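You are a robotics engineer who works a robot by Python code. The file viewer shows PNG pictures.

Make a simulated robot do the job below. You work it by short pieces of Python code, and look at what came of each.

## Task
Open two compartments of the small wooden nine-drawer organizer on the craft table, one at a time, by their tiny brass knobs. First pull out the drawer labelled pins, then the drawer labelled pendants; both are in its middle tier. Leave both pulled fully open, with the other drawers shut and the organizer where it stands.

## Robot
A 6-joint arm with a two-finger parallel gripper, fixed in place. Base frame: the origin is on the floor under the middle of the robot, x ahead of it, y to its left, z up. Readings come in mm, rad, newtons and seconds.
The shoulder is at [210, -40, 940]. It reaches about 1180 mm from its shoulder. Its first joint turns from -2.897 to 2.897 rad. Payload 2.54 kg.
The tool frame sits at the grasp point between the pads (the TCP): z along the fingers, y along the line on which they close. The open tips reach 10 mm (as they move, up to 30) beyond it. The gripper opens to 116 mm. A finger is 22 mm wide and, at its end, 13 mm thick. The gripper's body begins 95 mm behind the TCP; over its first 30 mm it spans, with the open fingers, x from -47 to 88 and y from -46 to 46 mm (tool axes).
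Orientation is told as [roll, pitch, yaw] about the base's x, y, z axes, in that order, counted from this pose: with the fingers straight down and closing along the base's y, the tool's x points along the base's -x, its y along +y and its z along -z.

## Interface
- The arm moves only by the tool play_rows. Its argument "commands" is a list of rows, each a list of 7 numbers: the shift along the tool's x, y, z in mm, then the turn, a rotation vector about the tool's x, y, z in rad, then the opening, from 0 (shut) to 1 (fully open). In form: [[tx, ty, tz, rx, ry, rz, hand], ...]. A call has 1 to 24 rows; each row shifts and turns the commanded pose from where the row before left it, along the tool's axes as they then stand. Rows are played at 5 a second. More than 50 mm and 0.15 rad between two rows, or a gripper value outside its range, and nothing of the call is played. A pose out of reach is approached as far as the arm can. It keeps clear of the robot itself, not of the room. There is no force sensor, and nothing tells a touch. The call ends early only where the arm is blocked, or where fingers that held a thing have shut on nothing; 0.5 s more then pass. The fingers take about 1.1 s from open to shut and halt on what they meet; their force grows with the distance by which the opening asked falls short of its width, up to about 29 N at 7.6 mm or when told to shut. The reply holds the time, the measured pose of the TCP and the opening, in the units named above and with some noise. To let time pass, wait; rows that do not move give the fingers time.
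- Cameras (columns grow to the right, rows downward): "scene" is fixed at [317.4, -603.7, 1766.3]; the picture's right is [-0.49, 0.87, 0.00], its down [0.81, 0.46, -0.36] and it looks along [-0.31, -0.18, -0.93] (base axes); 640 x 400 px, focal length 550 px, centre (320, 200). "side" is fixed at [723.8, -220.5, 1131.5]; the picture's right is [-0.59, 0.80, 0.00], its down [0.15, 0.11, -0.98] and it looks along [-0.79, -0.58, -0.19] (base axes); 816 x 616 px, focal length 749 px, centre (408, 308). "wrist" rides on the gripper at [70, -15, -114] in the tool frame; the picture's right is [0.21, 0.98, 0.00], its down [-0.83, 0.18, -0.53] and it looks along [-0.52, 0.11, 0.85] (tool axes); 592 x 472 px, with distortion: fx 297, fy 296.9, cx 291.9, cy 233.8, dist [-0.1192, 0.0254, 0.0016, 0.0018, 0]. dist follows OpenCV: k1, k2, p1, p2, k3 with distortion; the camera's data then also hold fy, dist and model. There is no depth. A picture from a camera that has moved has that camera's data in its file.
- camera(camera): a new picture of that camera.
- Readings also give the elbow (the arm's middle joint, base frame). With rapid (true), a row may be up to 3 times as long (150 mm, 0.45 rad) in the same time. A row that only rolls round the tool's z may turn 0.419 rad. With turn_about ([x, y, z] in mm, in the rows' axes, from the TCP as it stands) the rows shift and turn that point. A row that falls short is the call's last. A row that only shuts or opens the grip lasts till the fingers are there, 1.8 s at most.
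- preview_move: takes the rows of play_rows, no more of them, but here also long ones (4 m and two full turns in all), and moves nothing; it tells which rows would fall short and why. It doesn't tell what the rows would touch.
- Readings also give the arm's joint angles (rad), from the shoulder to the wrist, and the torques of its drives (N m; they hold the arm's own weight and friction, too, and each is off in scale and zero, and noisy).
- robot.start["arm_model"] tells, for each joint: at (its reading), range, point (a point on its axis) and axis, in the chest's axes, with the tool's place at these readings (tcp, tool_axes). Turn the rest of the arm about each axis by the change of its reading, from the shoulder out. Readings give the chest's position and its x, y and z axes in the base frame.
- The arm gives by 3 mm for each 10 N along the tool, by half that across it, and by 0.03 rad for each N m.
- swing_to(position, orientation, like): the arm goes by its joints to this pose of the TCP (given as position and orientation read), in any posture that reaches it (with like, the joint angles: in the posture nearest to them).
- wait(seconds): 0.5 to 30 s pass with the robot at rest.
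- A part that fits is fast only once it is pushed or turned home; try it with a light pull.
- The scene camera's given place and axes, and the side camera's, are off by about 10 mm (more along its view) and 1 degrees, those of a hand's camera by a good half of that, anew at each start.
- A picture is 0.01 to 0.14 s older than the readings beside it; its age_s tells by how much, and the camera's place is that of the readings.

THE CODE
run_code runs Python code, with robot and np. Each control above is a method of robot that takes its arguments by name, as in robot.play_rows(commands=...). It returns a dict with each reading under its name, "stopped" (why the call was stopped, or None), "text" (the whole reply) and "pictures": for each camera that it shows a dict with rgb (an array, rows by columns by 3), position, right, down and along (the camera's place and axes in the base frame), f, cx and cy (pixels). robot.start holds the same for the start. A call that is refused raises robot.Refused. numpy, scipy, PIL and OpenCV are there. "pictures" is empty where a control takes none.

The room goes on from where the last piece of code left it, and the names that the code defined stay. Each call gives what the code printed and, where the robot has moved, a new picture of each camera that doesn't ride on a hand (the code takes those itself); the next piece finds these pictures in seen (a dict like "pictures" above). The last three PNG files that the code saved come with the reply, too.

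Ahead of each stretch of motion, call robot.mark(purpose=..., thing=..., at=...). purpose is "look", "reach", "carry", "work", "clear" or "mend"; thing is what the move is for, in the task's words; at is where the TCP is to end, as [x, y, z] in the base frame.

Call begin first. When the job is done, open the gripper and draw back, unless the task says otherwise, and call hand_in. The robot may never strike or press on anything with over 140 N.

Request:
begin()

```text
The code runs in /workdir/runs/start0.
clock: 0.0
position: [-107.3, -400.5, 976.5]
orientation: [-0.002, 0.0, 0.0]
finger_gap: 115.8
joint angles: [2.295, 0.04, 0.0, 1.993, 0.0, 1.569, -2.295]
joint torques: [0.04, -15.75, -0.32, -15.43, 0.03, -0.14, -0.03]
elbow: [198.9, -53.6, 1383.6]
chest position: [210.8, -0.6, 938.5]
chest axes: [[1.0, -0.0004, -0.0002], [0.0004, 1.0, 0.001], [0.0002, -0.001, 1.0]]
at 0 s; pictures: scene, side
```

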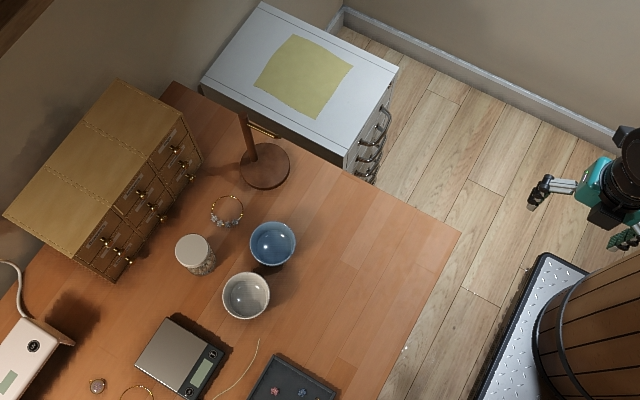

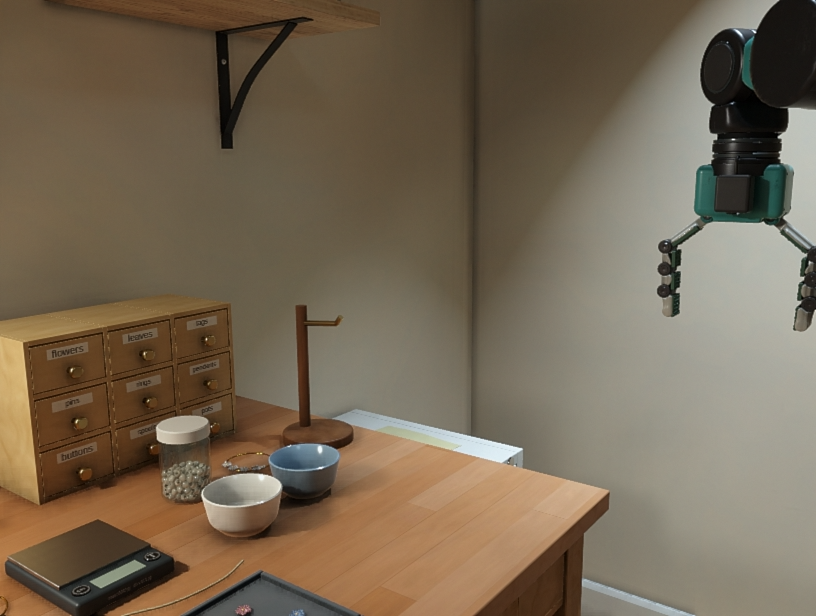

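```python
from PIL import Image
import cv2
s=robot.start
print(s.keys())
print(s['text'])
print(s['arm_model'])
for k,p in s['pictures'].items():
    print(k,{a:b for a,b in p.items() if a!='rgb'})
def crop(p,box,sc,name):
    im=Image.fromarray(p['rgb'] if isinstance(p,dict) else p).crop(box)
    im=im.resize((im.width*sc,im.height*sc),Image.BICUBIC); im.save(name)
crop(s['pictures']['side'],(0,280,260,520),4,'a.png')
crop(s['pictures']['scene'],(0,60,300,330),4,'b.png')
w=robot.camera(camera='wrist')
print({a:b for a,b in w['pictures']['wrist'].items() if a!='rgb'})
Image.fromarray(w['pictures']['wrist']['rgb']).save('c.png')
```

```text
dict_keys(['stopped', 'text', 'clock', 'position', 'orientation', 'finger_gap', 'joint angles', 'joint torques', 'elbow', 'chest position', 'chest axes', 'pictures', 'arm_model'])
clock: 0.0
position: [-107.3, -400.5, 976.5]
orientation: [-0.002, 0.0, 0.0]
finger_gap: 115.8
joint angles: [2.295, 0.04, 0.0, 1.993, 0.0, 1.569, -2.295]
joint torques: [0.04, -15.75, -0.32, -15.43, 0.03, -0.14, -0.03]
elbow: [198.9, -53.6, 1383.6]
chest position: [210.8, -0.6, 938.5]
chest axes: [[1.0, -0.0004, -0.0002], [0.0004, 1.0, 0.001], [0.0002, -0.001, 1.0]]
{'at': [2.29563, 0.04084, 0.0, 1.99386, 0.00052, 1.56957, -2.29546], 'range': [[-2.86234, 2.86234], [-0.90757, 1.46608], [0.0, 0.0], [0.48869, 2.9147], [-2.86234, 2.86234], [-2.00713, 2.00713], [-3.00197, 3.00197]], 'point': [[-0.2, -39.2, -159.2], [-0.2, -39.0, 0.8], [-3.9, -43.0, 134.2], [-12.4, -52.2, 445.6], [-251.0, -321.8, 283.7], [-317.3, -396.7, 283.8], [-317.3, -396.8, 218.8]], 'axis': [[0.0002, -0.001, -1.0], [0.0, 0.0, 0.0], [0.0, 0.0, 0.0], [0.0, 0.0, 0.0], [-0.663, -0.7486, 0.0006], [0.7486, -0.663, 0.0013], [-0.0002, -0.0022, -1.0]], 'slides': [False, False, False, False, False, False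, False], 'tcp': [-317.3, -397.2, 38.8], 'tool_axes': [[-1.0, 0.0001, 0.0002], [0.0002, 1.0, -0.0022], [-0.0002, -0.0022, -1.0]]}
scene {'position': array([ 317.4, -603.7, 1766.3]), 'right': array([-0.4939,  0.8695,  0.    ]), 'down': array([ 0.8123,  0.4614, -0.3567]), 'along': array([-0.3102, -0.1762, -0.9342]), 'f': 549.5, 'cx': 320.0, 'cy': 200.0, 'age_s': 0.08}
wrist {'position': array([-176.7, -416.1, 1091.1]), 'right': array([-2.148e-01,  9.767e-01, -9.000e-04]), 'down': array([0.8258, 0.182 , 0.5338]), 'along': array([ 0.5214,  0.114 , -0.8456]), 'f': 297.0, 'cx': 291.9, 'cy': 233.8, 'fy': 296.9, 'dist': array([-0.1192,  0.0254,  0.0016,  0.0018,  0.    ]), 'model': 'radial', 'age_s': 0.097}
side {'position': array([ 723.8, -220.5, 1131.5]), 'right': array([-0.5945,  0.8041,  0.    ]), 'down': array([ 0.1538,  0.1137, -0.9815]), 'along': array([-0.7893, -0.5835, -0.1912]), 'f': 748.6, 'cx': 408.0, 'cy': 308.0, 'age_s': 0.07}
{'position': array([-176.7, -416.1, 1091.1]), 'right': array([-2.148e-01,  9.767e-01, -9.000e-04]), 'down': array([0.8258, 0.182 , 0.5338]), 'along': array([ 0.5214,  0.114 , -0.8456]), 'f': 297.0, 'cx': 291.9, 'cy': 233.8, 'fy': 296.9, 'dist': array([-0.1192,  0.0254,  0.0016,  0.0018,  0.    ]), 'model': 'radial', 'age_s': 0.097}
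at 0 s; pictures: a.png, b.png, c.png
```

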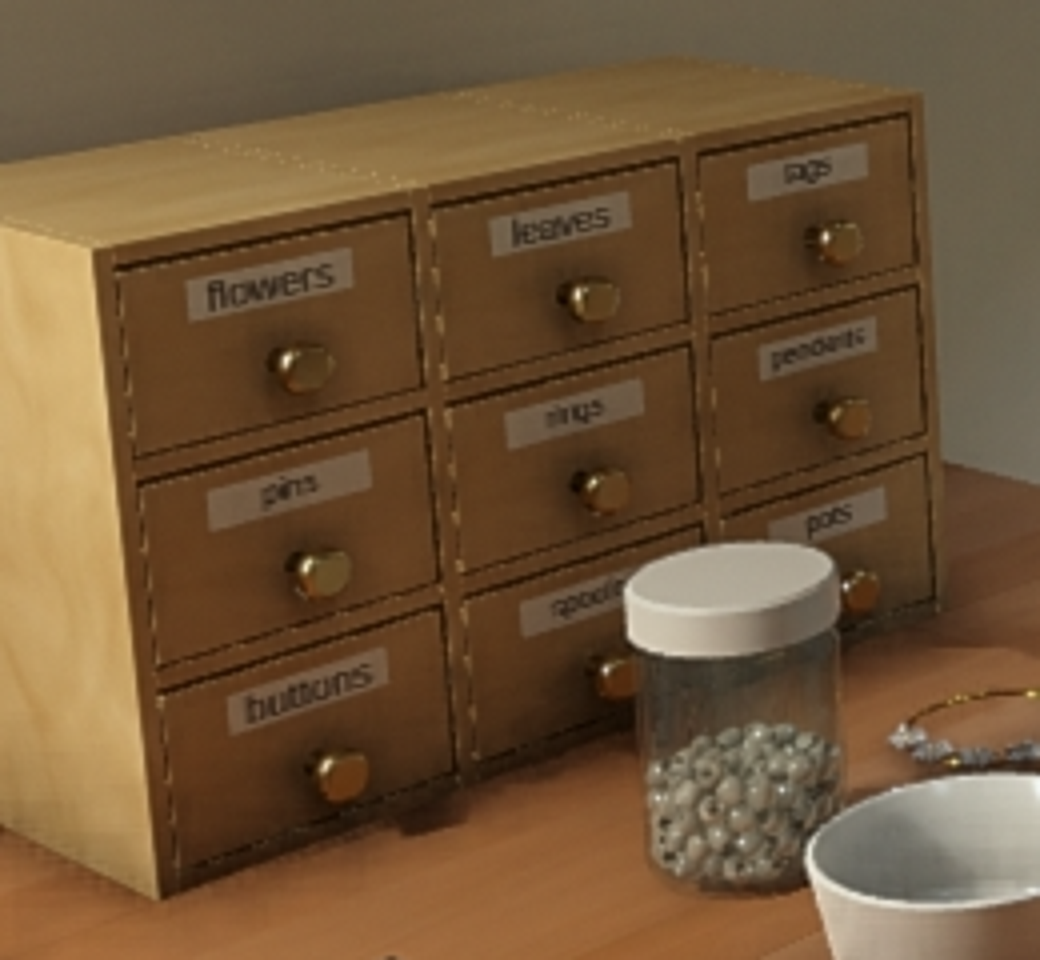

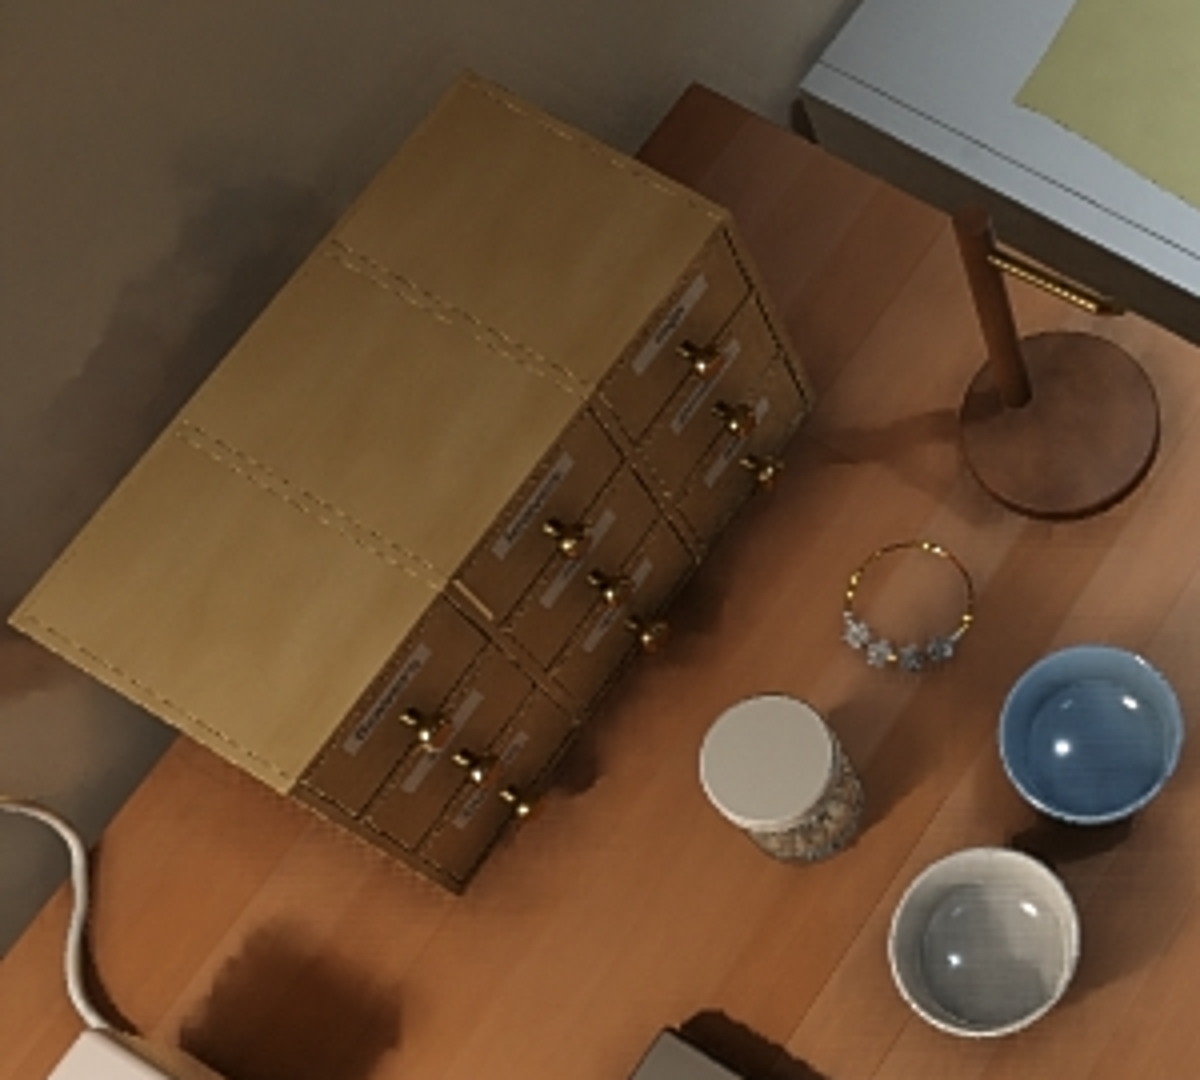

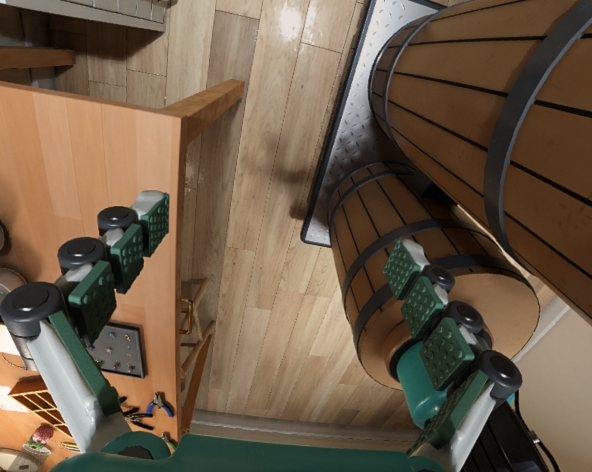

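```python
np.set_printoptions(precision=1,suppress=True)
def ray(p,u,v):
    if 'dist' in p:
        K=np.array([[p['f'],0,p['cx']],[0,p['fy'],p['cy']],[0,0,1.]])
        x,y=cv2.undistortPoints(np.array([[[u,v]]],float),K,np.array(p['dist']))[0,0]
    else:
        x,y=(u-p['cx'])/p['f'],(v-p['cy'])/p['f']
    d=p['along']+x*p['right']+y*p['down']
    return np.array(p['position'],float),d/np.linalg.norm(d)
def tri(rs):
    A=np.zeros((3,3));b=np.zeros(3)
    for o,d in rs:
        M=np.eye(3)-np.outer(d,d);A+=M;b+=M@o
    X=np.linalg.solve(A,b)
    return X,[round(float(np.linalg.norm(np.cross(X-o,d))),1) for o,d in rs]
def proj(p,X):
    X=np.atleast_2d(np.array(X,float))-p['position']
    c=np.stack([X@p['right'],X@p['down'],X@p['along']],1)
    if 'dist' in p:
        K=np.array([[p['f'],0,p['cx']],[0,p['fy'],p['cy']],[0,0,1.]])
        return cv2.projectPoints(c,np.zeros(3),np.zeros(3),K,np.array(p['dist']))[0][:,0]
    return np.stack([p['cx']+p['f']*c[:,0]/c[:,2],p['cy']+p['f']*c[:,1]/c[:,2]],1)
def onz(r,z):
    o,d=r;return o+d*(z-o[2])/d[2]
SC=s['pictures']['scene'];SI=s['pictures']['side']
A=lambda x,y:ray(SI,x/4,280+y/4)
B=lambda x,y:ray(SC,x/4,60+y/4)
pts={'topFL':((97,250),(288,793)),'topFR':((922,93),(728,212)),'botFL':((162,897),(460,893)),'botFR':((941,612),(815,405)),'topBR':((680,57),(468,72)),
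'flowers':((308,368),(428,732)),'pins':((324,574),(480,772)),'buttons':((344,777),(520,807)),
'leaves':((596,300),(570,542)),'rings':((606,491),(611,592)),'tags':((840,241),(703,360)),'pendants':((850,418),(738,422)),'pots':((860,592),(765,475)),
'jarlid':((731,578),(767,760)),'standtop':((301*4,(306-280)*4),(970,218)),'tablecorner':((609*4,(491-280)*4),(461*4,(233-60)*4)),
'hooktip':((341*4,(317-280)*4),(1118,308)),'blue':((304*4,(457-280)*4),(1091,735)),'white':((241*4,(490-280)*4),(984,941))}
P={}
for k,(a,b) in pts.items():
    P[k],e=tri([A(*a),B(*b)]);print(k,P[k],e)
```

```text
topFL [  319.3 -1052.    931.8] [3.4, 3.4]
topFR [   21.6 -1051.3   932.1] [4.6, 4.6]
botFL [  317.5 -1055.3   735. ] [3.7, 3.7]
botFR [   22.9 -1052.2   735.9] [4.9, 4.9]
topBR [   19.7 -1194.    929.8] [5.0, 5.0]
flowers [  268.7 -1040.5   888. ] [2.0, 2.0]
pins [  268.6 -1041.1   824. ] [2.3, 2.3]
buttons [  268.2 -1043.7   758.6] [0.7, 0.7]
leaves [  170.9 -1039.6   888.4] [2.3, 2.3]
rings [  170.9 -1040.8   824.2] [2.6, 2.6]
tags [   72.  -1040.2   888.8] [3.0, 3.0]
pendants [   72.7 -1038.8   825.4] [3.1, 3.1]
pots [   72.4 -1039.8   761. ] [2.4, 2.4]
jarlid [ 202.2 -933.5  826.7] [3.2, 3.2]
standtop [ -28.  -959.3  931.2] [4.7, 4.7]
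tablecorner [ -97.2 -525.1  743.8] [1.4, 1.4]
hooktip [ -25.4 -882.6  925.2] [3.9, 3.9]
blue [ 112.1 -824.7  783. ] [3.0, 3.0]
white [ 217.9 -816.6  781.7] [3.0, 3.0]
at 0 s; pictures: none, as the robot has not moved
```

```python
def snap(cam,n=6):
    ps=[robot.camera(camera=cam)['pictures'][cam] for _ in range(n)]
    p=dict(ps[-1]);p['rgbf']=np.mean([q['rgb'].astype(float) for q in ps],0);p['rgb']=p['rgbf'].round().astype(np.uint8)
    for k in('position','right','down','along'):p[k]=np.mean([q[k] for q in ps],0)
    return p
def crop(p,box,sc,name,g=1.0):
    a=p['rgb'] if isinstance(p,dict) else p
    a=(255*(a/255.)**g).astype(np.uint8)
    im=Image.fromarray(a).crop(box)
    im=im.resize((im.width*sc,im.height*sc),Image.BICUBIC); im.save(name)
SI0=snap('side');SC0=snap('scene');W0=snap('wrist',3)
crop(SI0,(636,120,816,340),5,'a.png',.7)
crop(SC0,(510,110,640,270),7,'b.png',.7)
crop(SC0,(80,200,230,300),8,'c.png',.7)
print(robot.camera(camera='side')['text'])
```

```text
taken
at 0 s; pictures: a.png, b.png, c.png
```

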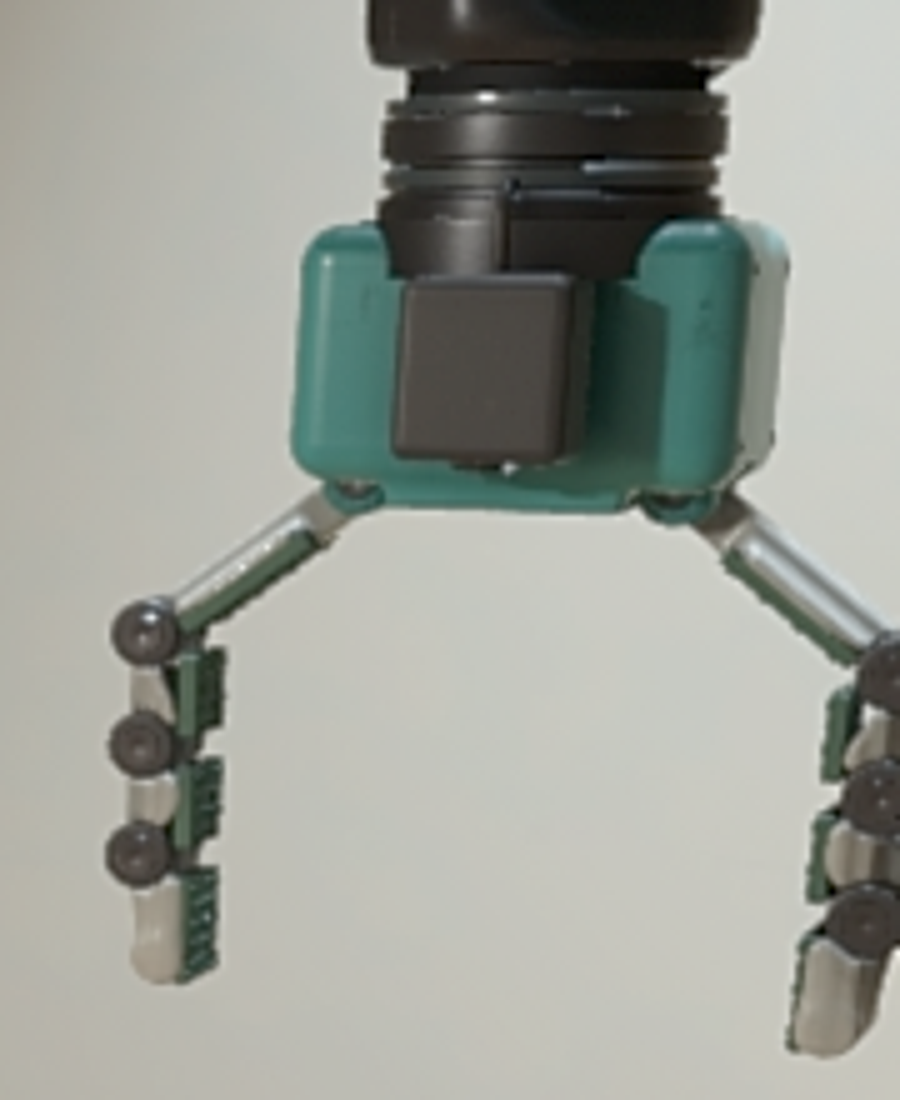

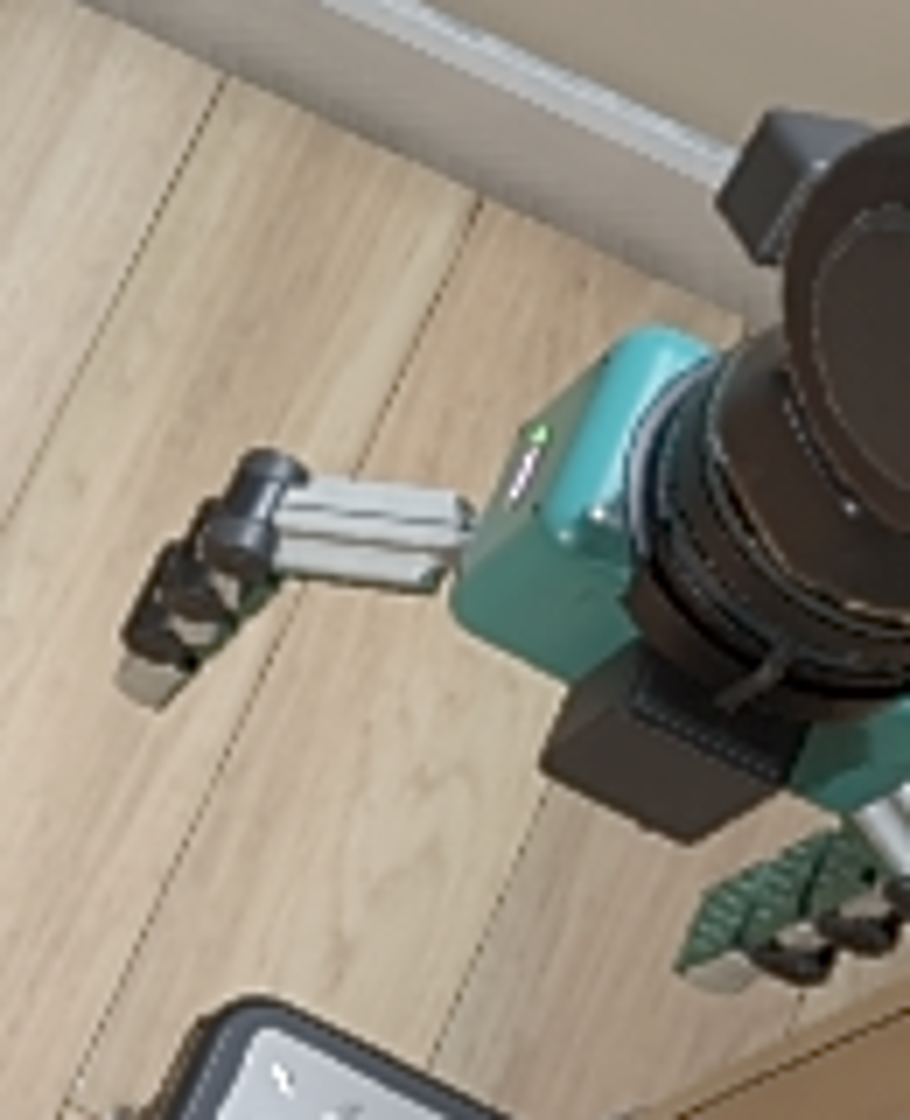

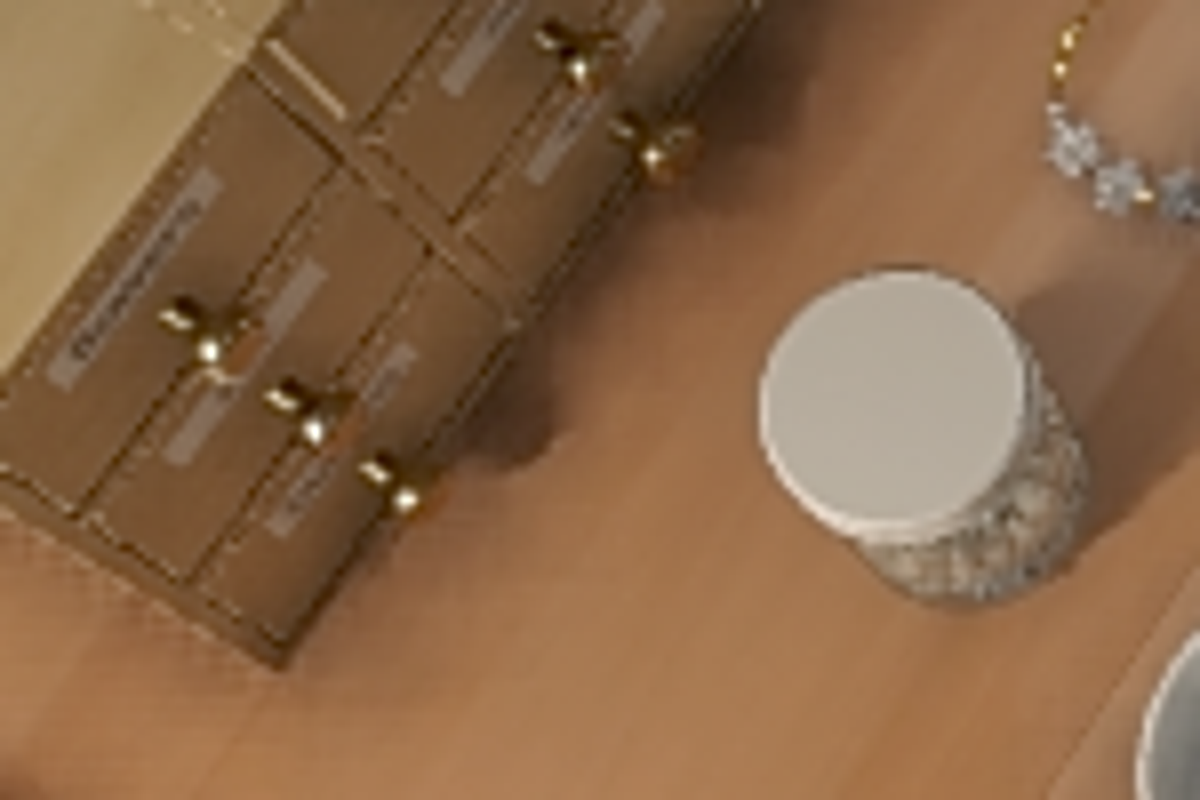

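```python
from scipy.spatial.transform import Rotation as Ro, Slerp
R0=np.diag([-1.,1,-1])
def pose(r):
    return np.array(r['position'],float),Ro.from_euler('xyz',r['orientation']).as_matrix()@R0
def Rg(a,yaw=0):
    a=np.radians(a);z=np.array([0,-np.cos(a),-np.sin(a)]);y=np.array([1.,0,0]);x=np.cross(y,z)
    return Ro.from_euler('z',yaw).as_matrix()@np.stack([x,y,z],1)
def mkrows(p,R,way):
    rows=[]
    for q,Q,h in way:
        rows.append([*(R.T@(q-p)),*Ro.from_matrix(R.T@Q).as_rotvec(),float(h)]);p,R=q,Q
    return [[float(v) for v in r] for r in rows]
sm=lambda t:t*t*(3-2*t)
cp,cR=pose(s);ch=1.0
RG=Rg(50);print(np.round(RG,3).tolist())
pre=P['pins']-RG[:,2]*(24+65)
print(pre)
def bez(ps,t):
    ps=[np.array(q,float) for q in ps]
    while len(ps)>1: ps=[a+(b-a)*t for a,b in zip(ps,ps[1:])]
    return ps[0]
N=24
sl=Slerp([0,1],Ro.from_matrix([cR,RG]))
H=40/116
way1=[(bez([cp,pre-RG[:,2]*130,pre],0.5*sm(i/N)+0.5*(i/N)**1.5),sl(sm(min(1,i/(N-2)))).as_matrix(),1+(H-1)*min(1,i/14)) for i in range(1,N+1)]
rows=mkrows(cp,cR,way1)
print([round(np.linalg.norm(r[:3])) for r in rows],[round(np.linalg.norm(r[3:6]),2) for r in rows])
print(robot.preview_move(commands=rows)['text'])
g1=P['pins']-RG[:,2]*24;g2=P['pendants']-RG[:,2]*24
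Y=np.array([0,1.,0])
print(robot.preview_move(commands=mkrows(cp,cR,[(pre,RG,H),(g1,RG,H),(g1+120*Y,RG,H),(g1+120*Y-RG[:,2]*100,RG,H),(g2-RG[:,2]*80,RG,H),(g2,RG,H),(g2+120*Y,RG,H)]))['text'])
# shelf estimate
for uv in [(228,148),(222,33)]:
    o,d=ray(SI,*uv);print(o+d*(-1230-o[1])/d[1])
o,d=ray(SI,222,33);X=o+d*(-1230-o[1])/d[1]
for uv in [(310,20),(380,27)]: print(onz(ray(SI,*uv),X[2]))
print(onz(ray(SC,173,81),737))
```

```text
[[0.0, 1.0, 0.0], [0.766, 0.0, -0.643], [-0.643, 0.0, -0.766]]
[ 268.6 -983.9  892.2]
[8, 19, 26, 33, 38, 41, 44, 45, 46, 46, 44, 43, 40, 37, 34, 31, 28, 24, 21, 18, 15, 13, 11, 9] [np.float64(0.01), np.float64(0.03), np.float64(0.05), np.float64(0.06), np.float64(0.07), np.float64(0.09), np.float64(0.1), np.float64(0.1), np.float64(0.11), np.float64(0.11), np.float64(0.11), np.float64(0.11), np.float64(0.11), np.float64(0.11), np.float64(0.1), np.float64(0.1), np.float64(0.09), np.float64(0.07), np.float64(0.06), np.float64(0.05), np.float64(0.03), np.float64(0.01), np.float64(0.0), np.float64(0.0)]
every row is in reach
every row is in reach
[ -132.1 -1230.   1154.9]
[ -130.3 -1230.   1338.7]
[ -132.9 -1034.8  1338.7]
[-240.6 -987.8 1338.7]
[ -107.8 -1214.7   737. ]
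at 0 s; pictures: scene, side
```

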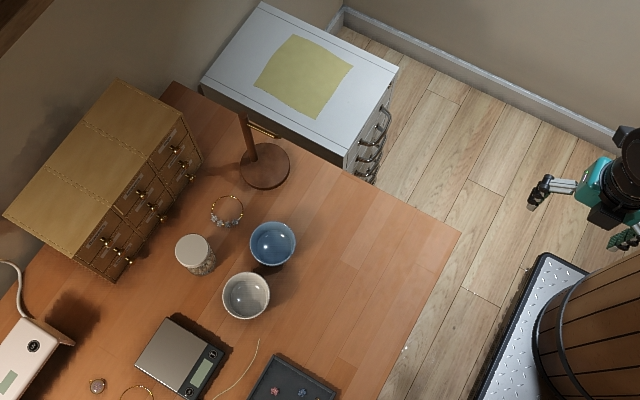

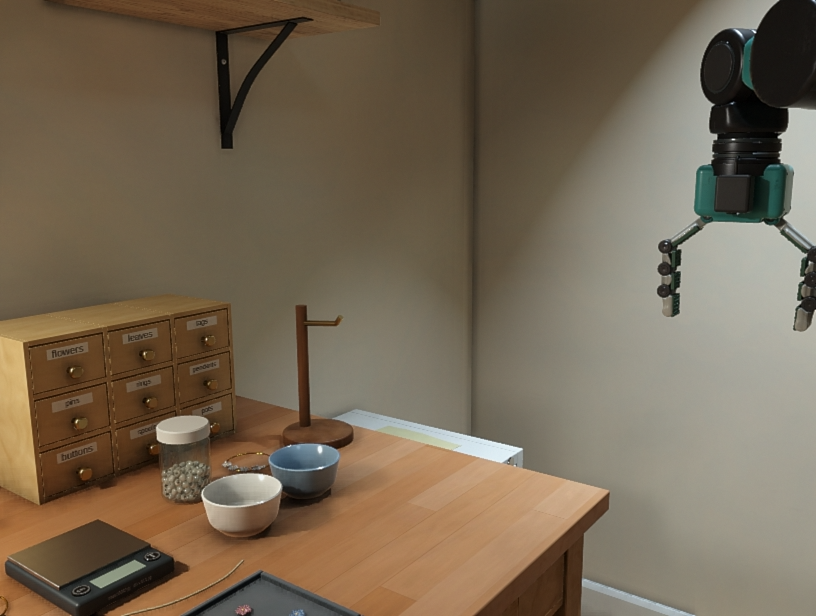

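```python
def play(way):
    global cp,cR,ch,last
    r=robot.play_rows(commands=mkrows(cp,cR,way))
    cp,cR,ch=way[-1];last=r
    print(r['text']);print('stopped',r['stopped'],'cmd',cp)
    return r
robot.mark(purpose='reach',thing='brass knob of the drawer labelled pins',at=[float(v) for v in g1])
r1=play(way1)
W1=snap('wrist');SI1=snap('side');SC1=snap('scene')
crop(W1,(0,0,592,472),2,'a.png',.8)
crop(SI1,(0,250,260,520),4,'b.png',.8)
```

```text
clock: 5.9
position: [267.9, -981.6, 894.0]
orientation: [0.004, -0.693, -1.569]
finger_gap: 40.0
joint angles: [1.499, 0.812, 0.0, 1.993, -0.056, 0.874, 0.089]
joint torques: [0.36, -37.17, -0.28, -16.73, -0.01, -1.31, -0.12]
elbow: [230.6, -365.3, 1244.9]
joints allow a turn about the tool's z of: [2.793, -2.967]
chest position: [210.2, -2.3, 940.2]
chest axes: [[1.0, 0.0, -0.0005], [0.0, 1.0, 0.0026], [0.0005, -0.0026, 1.0]]
stopped None cmd [ 268.6 -983.9  892.2]
at 6 s; pictures: scene, side, a.png, b.png
```

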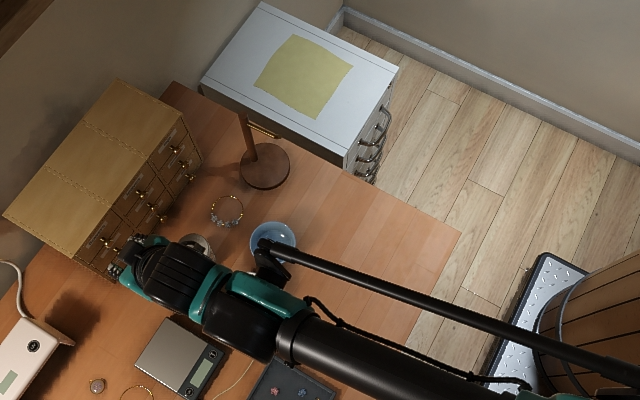

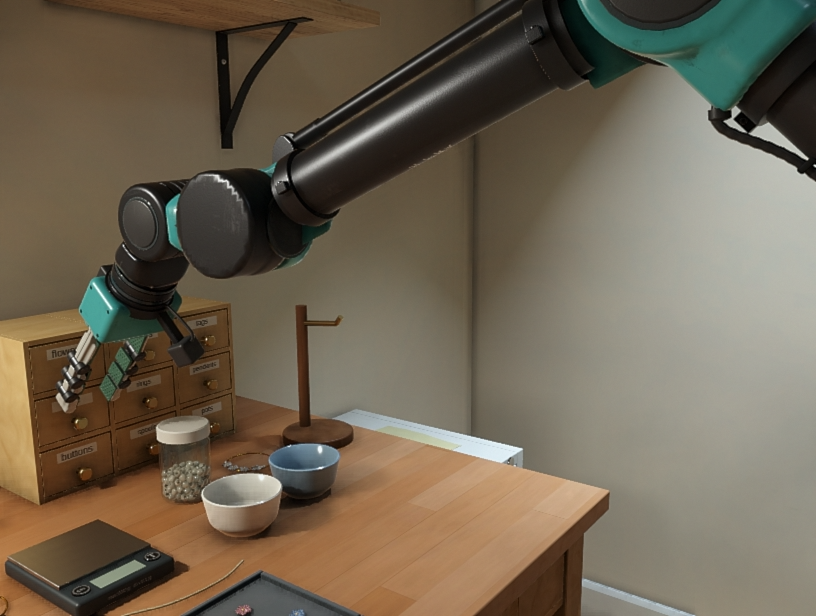

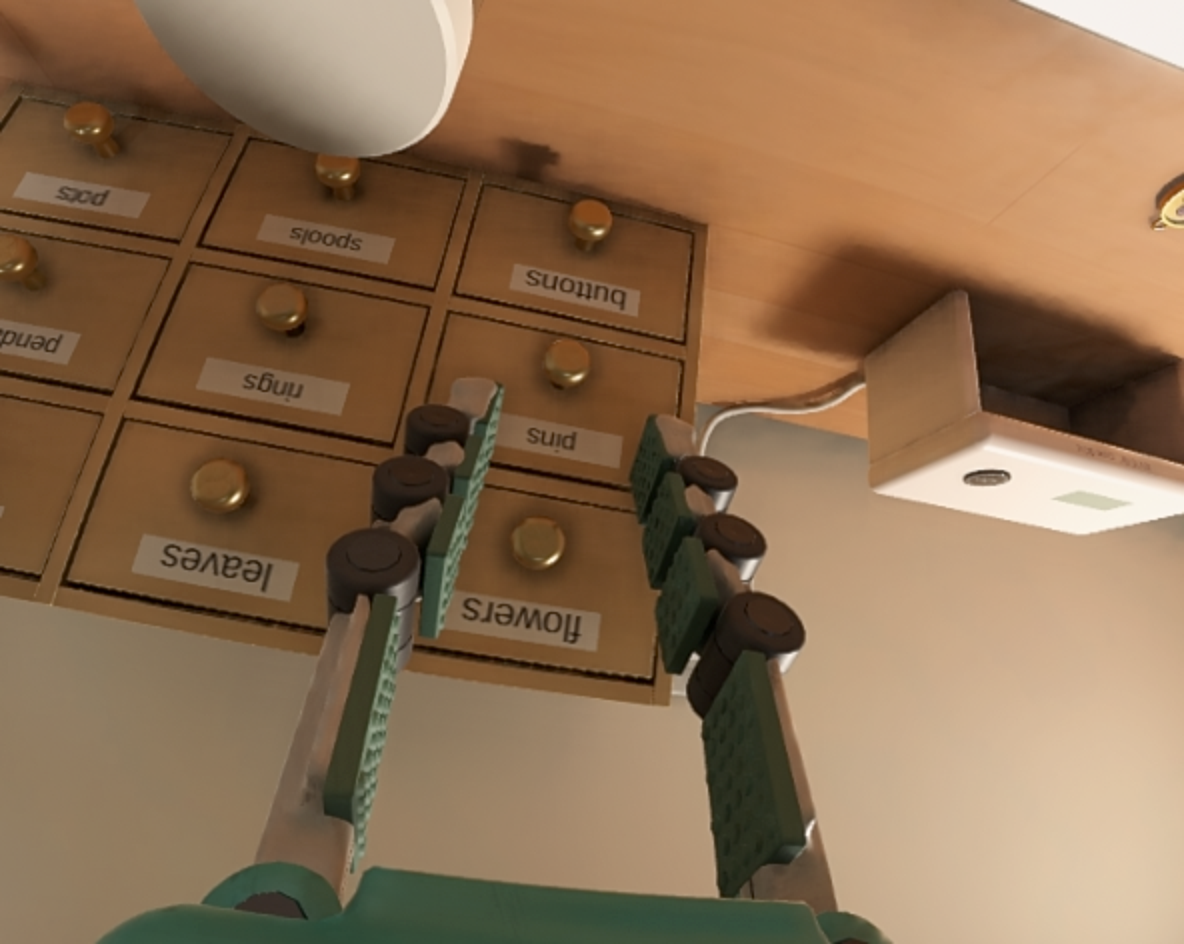

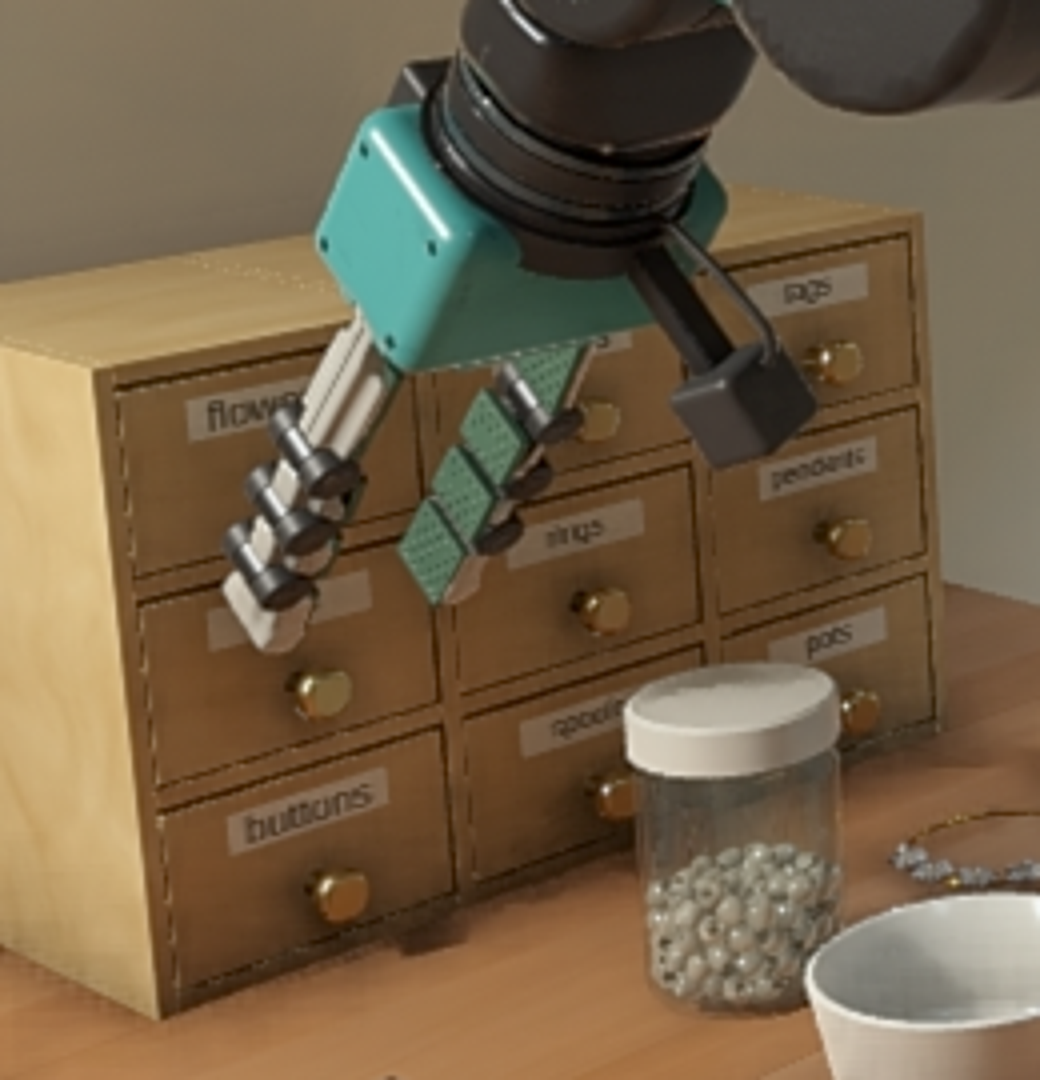

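```python
crop(W1,(190,90,390,290),6,'a.png',.8)
crop(SI1,(40,360,140,450),12,'b.png',.8)
crop(SC1,(80,210,180,300),10,'c.png',.7)
print({k:np.round(W1[k],4).tolist() for k in('position','right','down','along')})
p1,R1=pose(r1)
print(R1.T@(W1['position']-p1))
for sx in(-11,11):
  for sy in(-20,20):
    X=p1+R1@np.array([sx,sy,30]);print(sx,sy,(proj(W1,X)-[190,90])*6,(proj(SI1,X)-[40,360])*12,(proj(SC1,X)-[80,210])*10)
```

```text
{'position': [250.5, -854.2, 935.5], 'right': [0.9764, 0.1674, -0.1363], 'down': [0.1813, -0.2929, 0.9388], 'along': [0.1172, -0.9414, -0.3165]}
[  71.5  -16.7 -113.4]
-11 -20 [[389.5 764.3]] [[845.5 250.4]] [[504.1 337.2]]
-11 20 [[807.8 844. ]] [[463.6 346.6]] [[359.6 539.6]]
11 -20 [[428.4 546.4]] [[955.9 418.4]] [[611.4 407.8]]
11 20 [[874.9 637.7]] [[574.9 521.8]] [[470.  608.9]]
at 6 s; pictures: a.png, b.png, c.png
```

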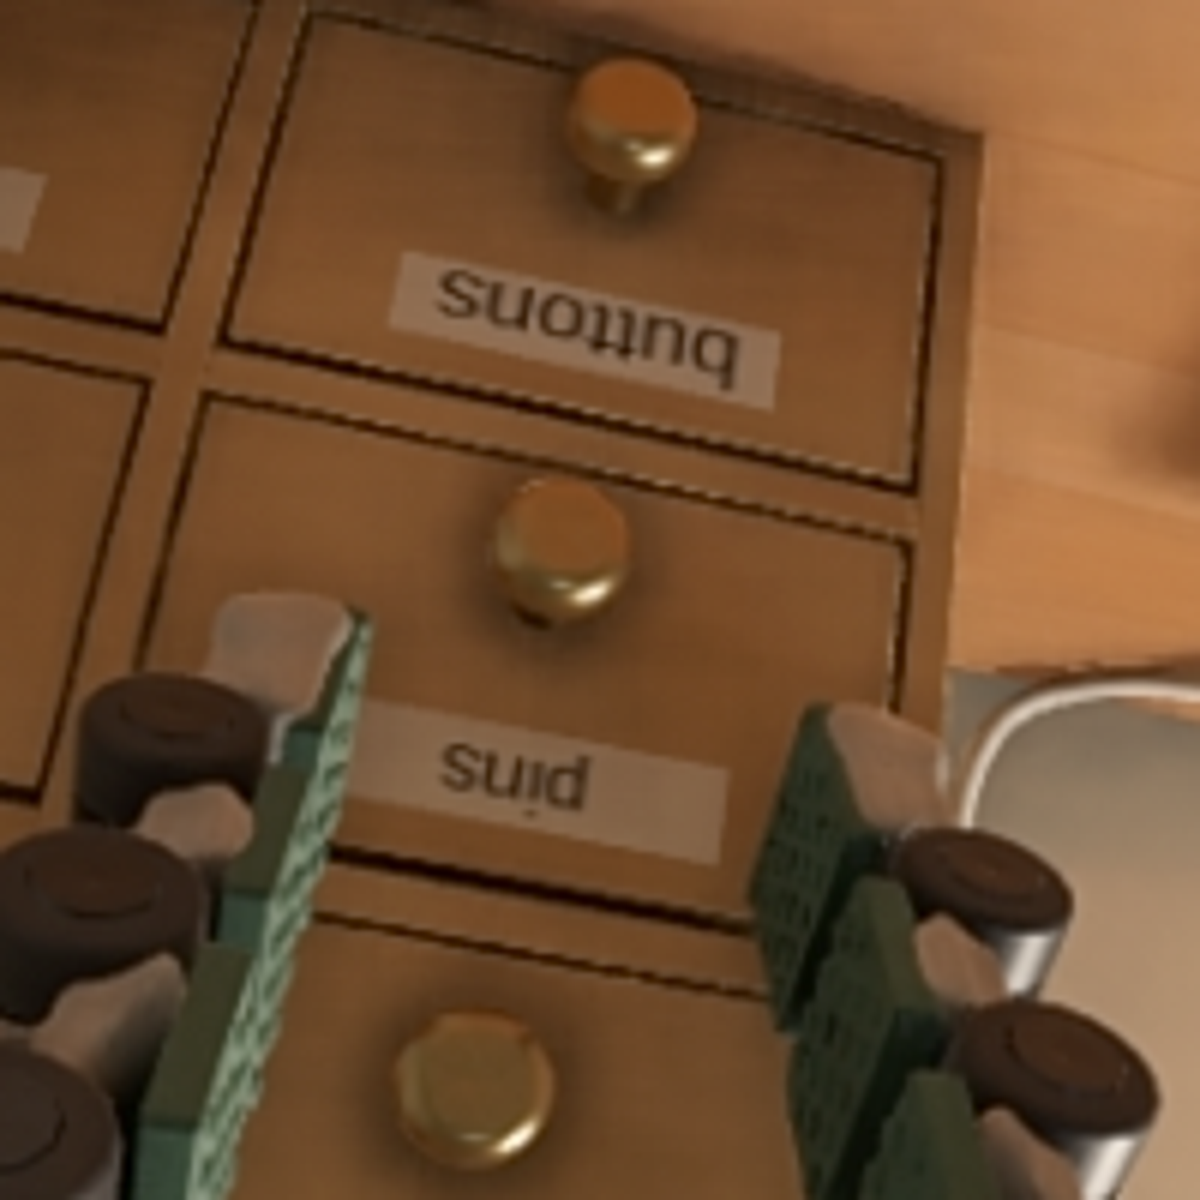

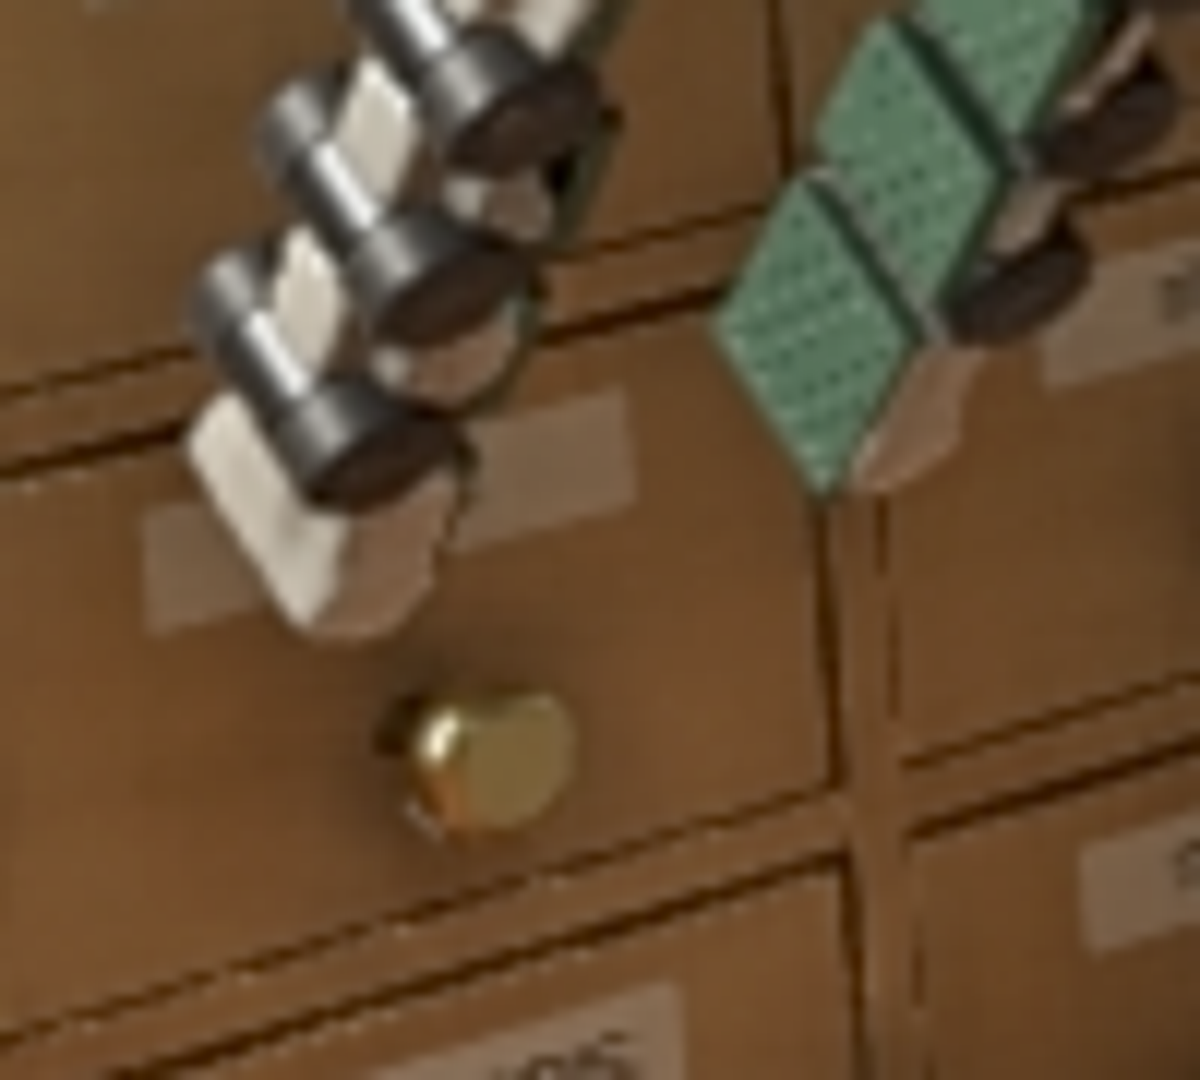

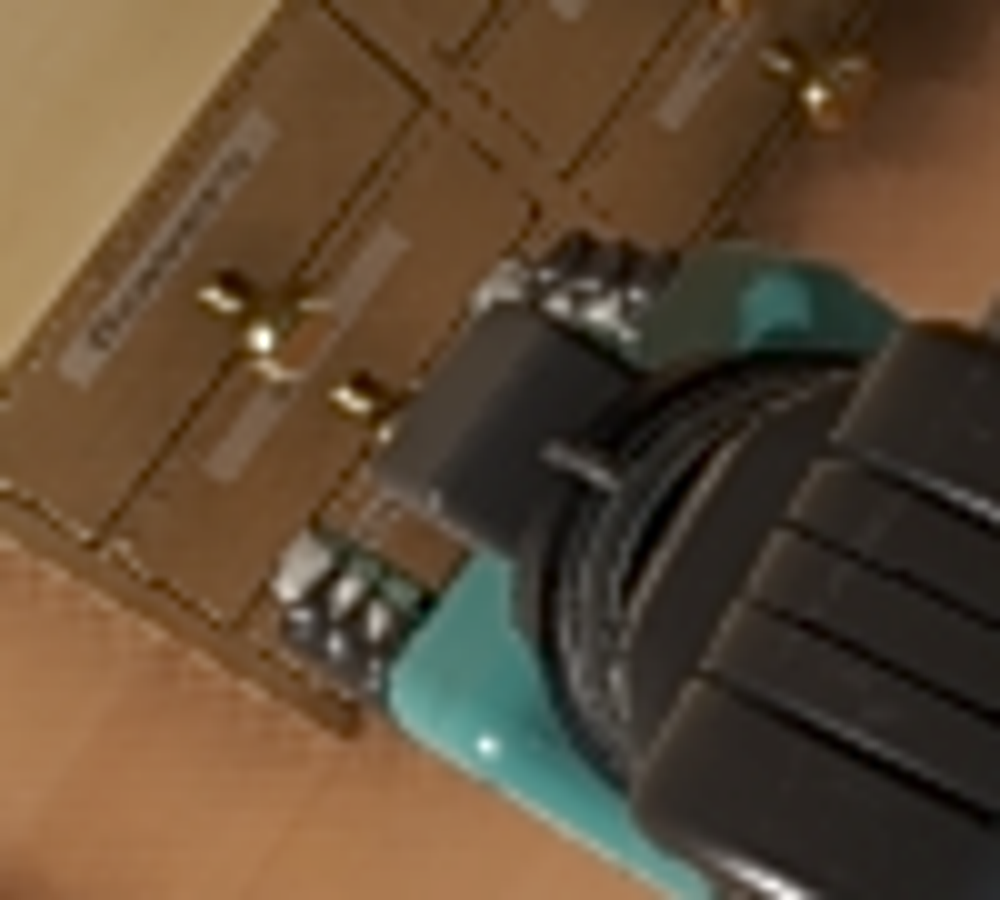

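```python
from scipy.optimize import least_squares
p0,Rs=pose(s);w0=s['pictures']['wrist']
camR=lambda p:np.stack([p['right'],p['down'],p['along']],1)
tC=Rs.T@(w0['position']-p0);RC=Rs.T@camR(w0)
def toolof(w):
    R=Ro.from_matrix(camR(w)@RC.T).as_matrix();return w['position']-R@tC,R
print(tC,toolof(W1)[0],p1)
def adj(p,d,wrist=False):
    q=dict(p);M=camR(p)
    q['position']=p['position']+M@d[:3]
    M=M@Ro.from_rotvec(d[3:6]).as_matrix()
    q['right'],q['down'],q['along']=M.T
    return q
names='ox oy oz yaw px pz w h kz ky W Ht D tip hw L hg'.split()
x0=np.r_[np.zeros(18),[171,-1053,833,0,98,64,92,58,-9,13,297,197,142,30,11,22,0]]
def model(x):
    m=dict(zip(names,x[18:]));Rz=Ro.from_euler('z',m['yaw']).as_matrix();O=np.array([m['ox'],m['oy'],m['oz']])
    def pt(k):
        if k[0]=='c': _,c,r,sx,sz=k;return O+Rz@[(1-c)*m['px']+sx*m['w']/2,0,(r-1)*m['pz']+sz*m['h']/2]
        if k[0]=='k': _,c,r=k;return O+Rz@[(1-c)*m['px'],m['ky'],(r-1)*m['pz']+m['kz']]
        if k[0]=='o': _,sx,sz,b=k;return O+Rz@[sx*m['W']/2,-b*m['D'],sz*m['Ht']/2]
        if k[0]=='f':
            _,i,sx,sy,b=k;(p,R),gap,tip=TP[i]
            return p+R@[sx*m['hw'],sy*(gap/2+m['hg']),m['tip']+tip-b*m['L']]
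    return m,pt
TP={0:((p0,Rs),115.8,-20),1:(toolof(W1),40,0)}
obs=[]
def add(cam,org,sc,d,sig=.5):
    for k,uv in d.items(): obs.append((cam,k,np.array(org)+np.array(uv)/sc,sig))
CAM={'si':(SI,0),'sc':(SC,1),'w0':(w0,2),'w1':(W1,2)}
c=lambda *a:('c',*a);kk=lambda *a:('k',*a);ff=lambda *a:('f',*a);oo=lambda *a:('o',*a)
add('w1',(190,90),6,{c(0,0,1,-1):(942,158),c(0,0,-1,-1):(308,10),c(0,0,-1,1):(223,343),c(0,0,1,1):(914,492),c(0,1,1,-1):(911,543),c(0,1,-1,-1):(205,393),c(1,0,1,1):(163,330),c(1,1,1,-1):(150,382),c(1,1,1,1):(38,800),kk(0,0):(633,121),kk(0,1):(563,547),kk(0,2):(476,1090),oo(1,-1,0):(983,135),ff(1,1,-1,0):(372,617),ff(1,1,1,0):(808,708),ff(1,-1,1,0):(748,890)})
add('w1',(0,0),2,{c(0,2,1,1):(654,680),c(1,2,-1,1):(65,584),c(1,2,-1,-1):(125,419),c(1,1,-1,1):(132,400),c(1,1,-1,-1):(189,262),c(1,0,-1,1):(199,245),c(1,0,-1,-1):(249,137),c(2,0,1,1):(179,241),c(2,0,1,-1):(231,134),c(2,0,-1,-1):(23,96),c(2,1,1,-1):(170,258),c(2,1,1,1):(109,394),c(2,2,1,-1):(102,413),c(2,2,1,1):(40,578),kk(1,2):(220,486),kk(1,1):(281,307),kk(2,0):(88,123),oo(1,1,0):(669,705)},.7)
add('si',(0,280),4,{c(0,2,1,1):(114,269),c(0,2,-1,1):(411,210),c(0,2,-1,-1):(423,388),c(0,2,1,-1):(135,461),c(0,1,1,1):(138,484),c(0,1,-1,1):(426,408),c(0,1,-1,-1):(440,583),c(0,1,1,-1):(157,668),c(0,0,1,1):(160,693),c(0,0,-1,1):(442,605),c(0,0,-1,-1):(456,772),c(1,2,1,1):(432,205),c(1,2,-1,1):(679,157),c(1,2,-1,-1):(689,322),c(1,2,1,-1):(445,383),c(1,1,1,1):(447,404),c(1,1,-1,1):(691,342),c(1,1,-1,-1):(700,503),c(1,1,1,-1):(461,576),c(2,2,1,1):(698,153),c(2,2,-1,1):(909,112),c(2,2,-1,-1):(916,265),c(2,2,1,-1):(708,317),c(2,1,1,1):(710,337),c(2,1,-1,1):(917,283),c(2,1,-1,-1):(925,436),c(2,1,1,-1):(719,497),
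 oo(1,1,0):(94,250),oo(-1,1,0):(922,93),oo(1,-1,0):(162,899),oo(-1,-1,0):(941,612),oo(-1,1,1):(680,57),kk(0,2):(306,368),kk(0,0):(342,777),kk(1,2):(594,300),kk(1,1):(604,491),kk(2,2):(840,241),kk(2,1):(849,418)})
add('si',(40,360),12,{kk(0,1):(492,763),ff(1,-1,-1,0):(710,325),ff(1,1,-1,0):(822,503),ff(1,-1,-1,1):(803,178),ff(1,1,-1,1):(912,345)})
add('si',(636,120),5,{ff(0,-1,-1,0):(186,985),ff(0,1,-1,0):(217,968),ff(0,-1,1,0):(787,1048)},1.5)
add('sc',(80,210),10,{c(0,1,1,-1):(232,628),c(0,1,-1,-1):(537,205),c(0,2,1,-1):(97,547),c(0,2,-1,-1):(425,100),c(1,2,1,-1):(452,65),c(1,1,1,-1):(562,180),kk(0,2):(283,330),ff(1,-1,1,0):(322,527)},.7)
add('sc',(0,60),4,{oo(1,1,0):(288,793),oo(-1,1,0):(728,212),oo(1,-1,0):(460,895),oo(-1,-1,0):(815,405),oo(-1,1,1):(468,70),oo(1,1,1):(8,622)},.7)
add('sc',(510,110),7,{ff(0,-1,-1,0):(160,710),ff(0,-1,1,0):(675,970),ff(0,1,1,0):(705,890)},1.5)
add('w0',(0,0),1,{ff(0,1,-1,0):(169,194),ff(0,-1,-1,0):(168,229),ff(0,1,1,0):(397,239),ff(0,-1,1,0):(383,272)},2)
sg=np.r_[[10,10,15,.017,.017,.017]*2,[6,6,8,.01,.01,.01]]
def res(x):
    m,pt=model(x);cs={k:adj(p,x[6*i:6*i+6]) for k,(p,i) in CAM.items()}
    r=[(proj(cs[cam],pt(k))[0]-uv)/sig for cam,k,uv,sig in obs]
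    return np.r_[np.concatenate(r),x[:18]/sg,(m['tip']-30)/1,(m['hw']-11)/.5,m['hg']/.5]
f=least_squares(res,x0,loss='soft_l1',x_scale='jac');X=f.x
m,pt=model(X);sd=np.sqrt(np.diag(np.linalg.inv(f.jac.T@f.jac)))
print({k:(round(v,3),round(e,3)) for (k,v),e in zip(map(lambda t:(t[0],float(t[1])),m.items()),map(float,sd[18:]))})
print(np.round(X[:18],3).reshape(3,6).tolist())
r=res(X);print('rms',r.std())
for o,e in zip(obs,r[:2*len(obs)].reshape(-1,2)):
    if np.abs(e).max()>1.8 or o[1][0]=='f':print(o[0],o[1],e)
pw,Rw=toolof(W1)
print('pins',pt(kk(0,1)),'pend',pt(kk(2,1)),'in tool',Rw.T@(pt(kk(0,1))-pw))
SIa,SCa=adj(SI,X[:6]),adj(SC,X[6:12])
J=tri([ray(SIa,731/4,280+578/4),ray(SCa,80+892/8,200+398/8)]);print('jar',J,np.linalg.norm(onz(ray(SCa,80+1025/8,200+398/8),J[0][2])-J[0]))
print('knob d',137/6/297*((pt(kk(0,1))-W1['position'])@W1['along']))
```

```text
[  69.4  -15.8 -114.6] [ 266.5 -980.8  891.8] [ 267.9 -981.6  894. ]
{'ox': (168.425, 0.324), 'oy': (-1036.346, 1.173), 'oz': (843.493, 0.919), 'yaw': (-0.001, 0.004), 'px': (96.176, 0.279), 'pz': (61.957, 0.19), 'w': (88.769, 0.297), 'h': (54.736, 0.232), 'kz': (-8.845, 0.23), 'ky': (13.409, 0.333), 'W': (292.267, 0.906), 'Ht': (190.772, 0.696), 'D': (137.041, 1.219), 'tip': (29.963, 0.978), 'hw': (10.557, 0.189), 'L': (23.85, 0.865), 'hg': (0.357, 0.205)}
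[[0.024, 2.041, 10.96, 0.005, 0.011, 0.005], [1.325, -3.796, 9.759, -0.006, 0.003, -0.009], [2.267, -7.415, -7.034, -0.0, 0.013, -0.002]]
rms 0.661500560827563
w1 ('f', 1, 1, -1, 0) [-0.1 -0.1]
w1 ('f', 1, 1, 1, 0) [-0.  -1.2]
w1 ('f', 1, -1, 1, 0) [0.  0.3]
w1 ('c', 0, 2, 1, 1) [-0.5  2.5]
si ('o', -1, -1, 0) [ 2.3 -1.1]
si ('f', 1, -1, -1, 0) [1.5 1.6]
si ('f', 1, 1, -1, 0) [ 0.9 -0.8]
si ('f', 1, -1, -1, 1) [-1.2 -0.2]
si ('f', 1, 1, -1, 1) [-1.  -0.6]
si ('f', 0, -1, -1, 0) [ 0.4 -0.2]
si ('f', 0, 1, -1, 0) [ 0.1 -0. ]
si ('f', 0, -1, 1, 0) [-0.3  0.3]
sc ('f', 1, -1, 1, 0) [-0.2 -0.7]
sc ('f', 0, -1, -1, 0) [0.3 0.1]
sc ('f', 0, -1, 1, 0) [-0.4 -0. ]
sc ('f', 0, 1, 1, 0) [-0.1 -0.2]
w0 ('f', 0, 1, -1, 0) [0.1 0.6]
w0 ('f', 0, -1, -1, 0) [0.4 1.5]
w0 ('f', 0, 1, 1, 0) [0.7 0.3]
w0 ('f', 0, -1, 1, 0) [ 0.  -0.7]
pins [  264.6 -1023.    834.6] pend [   72.3 -1022.9   834.6] in tool [ 4.1 -2.  70.9]
jar (array([ 199.3, -921.2,  835.2]), [0.1, 0.1]) 28.884415921574533
knob d 14.798609706456785
at 6 s; pictures: none, as the robot has not moved
```

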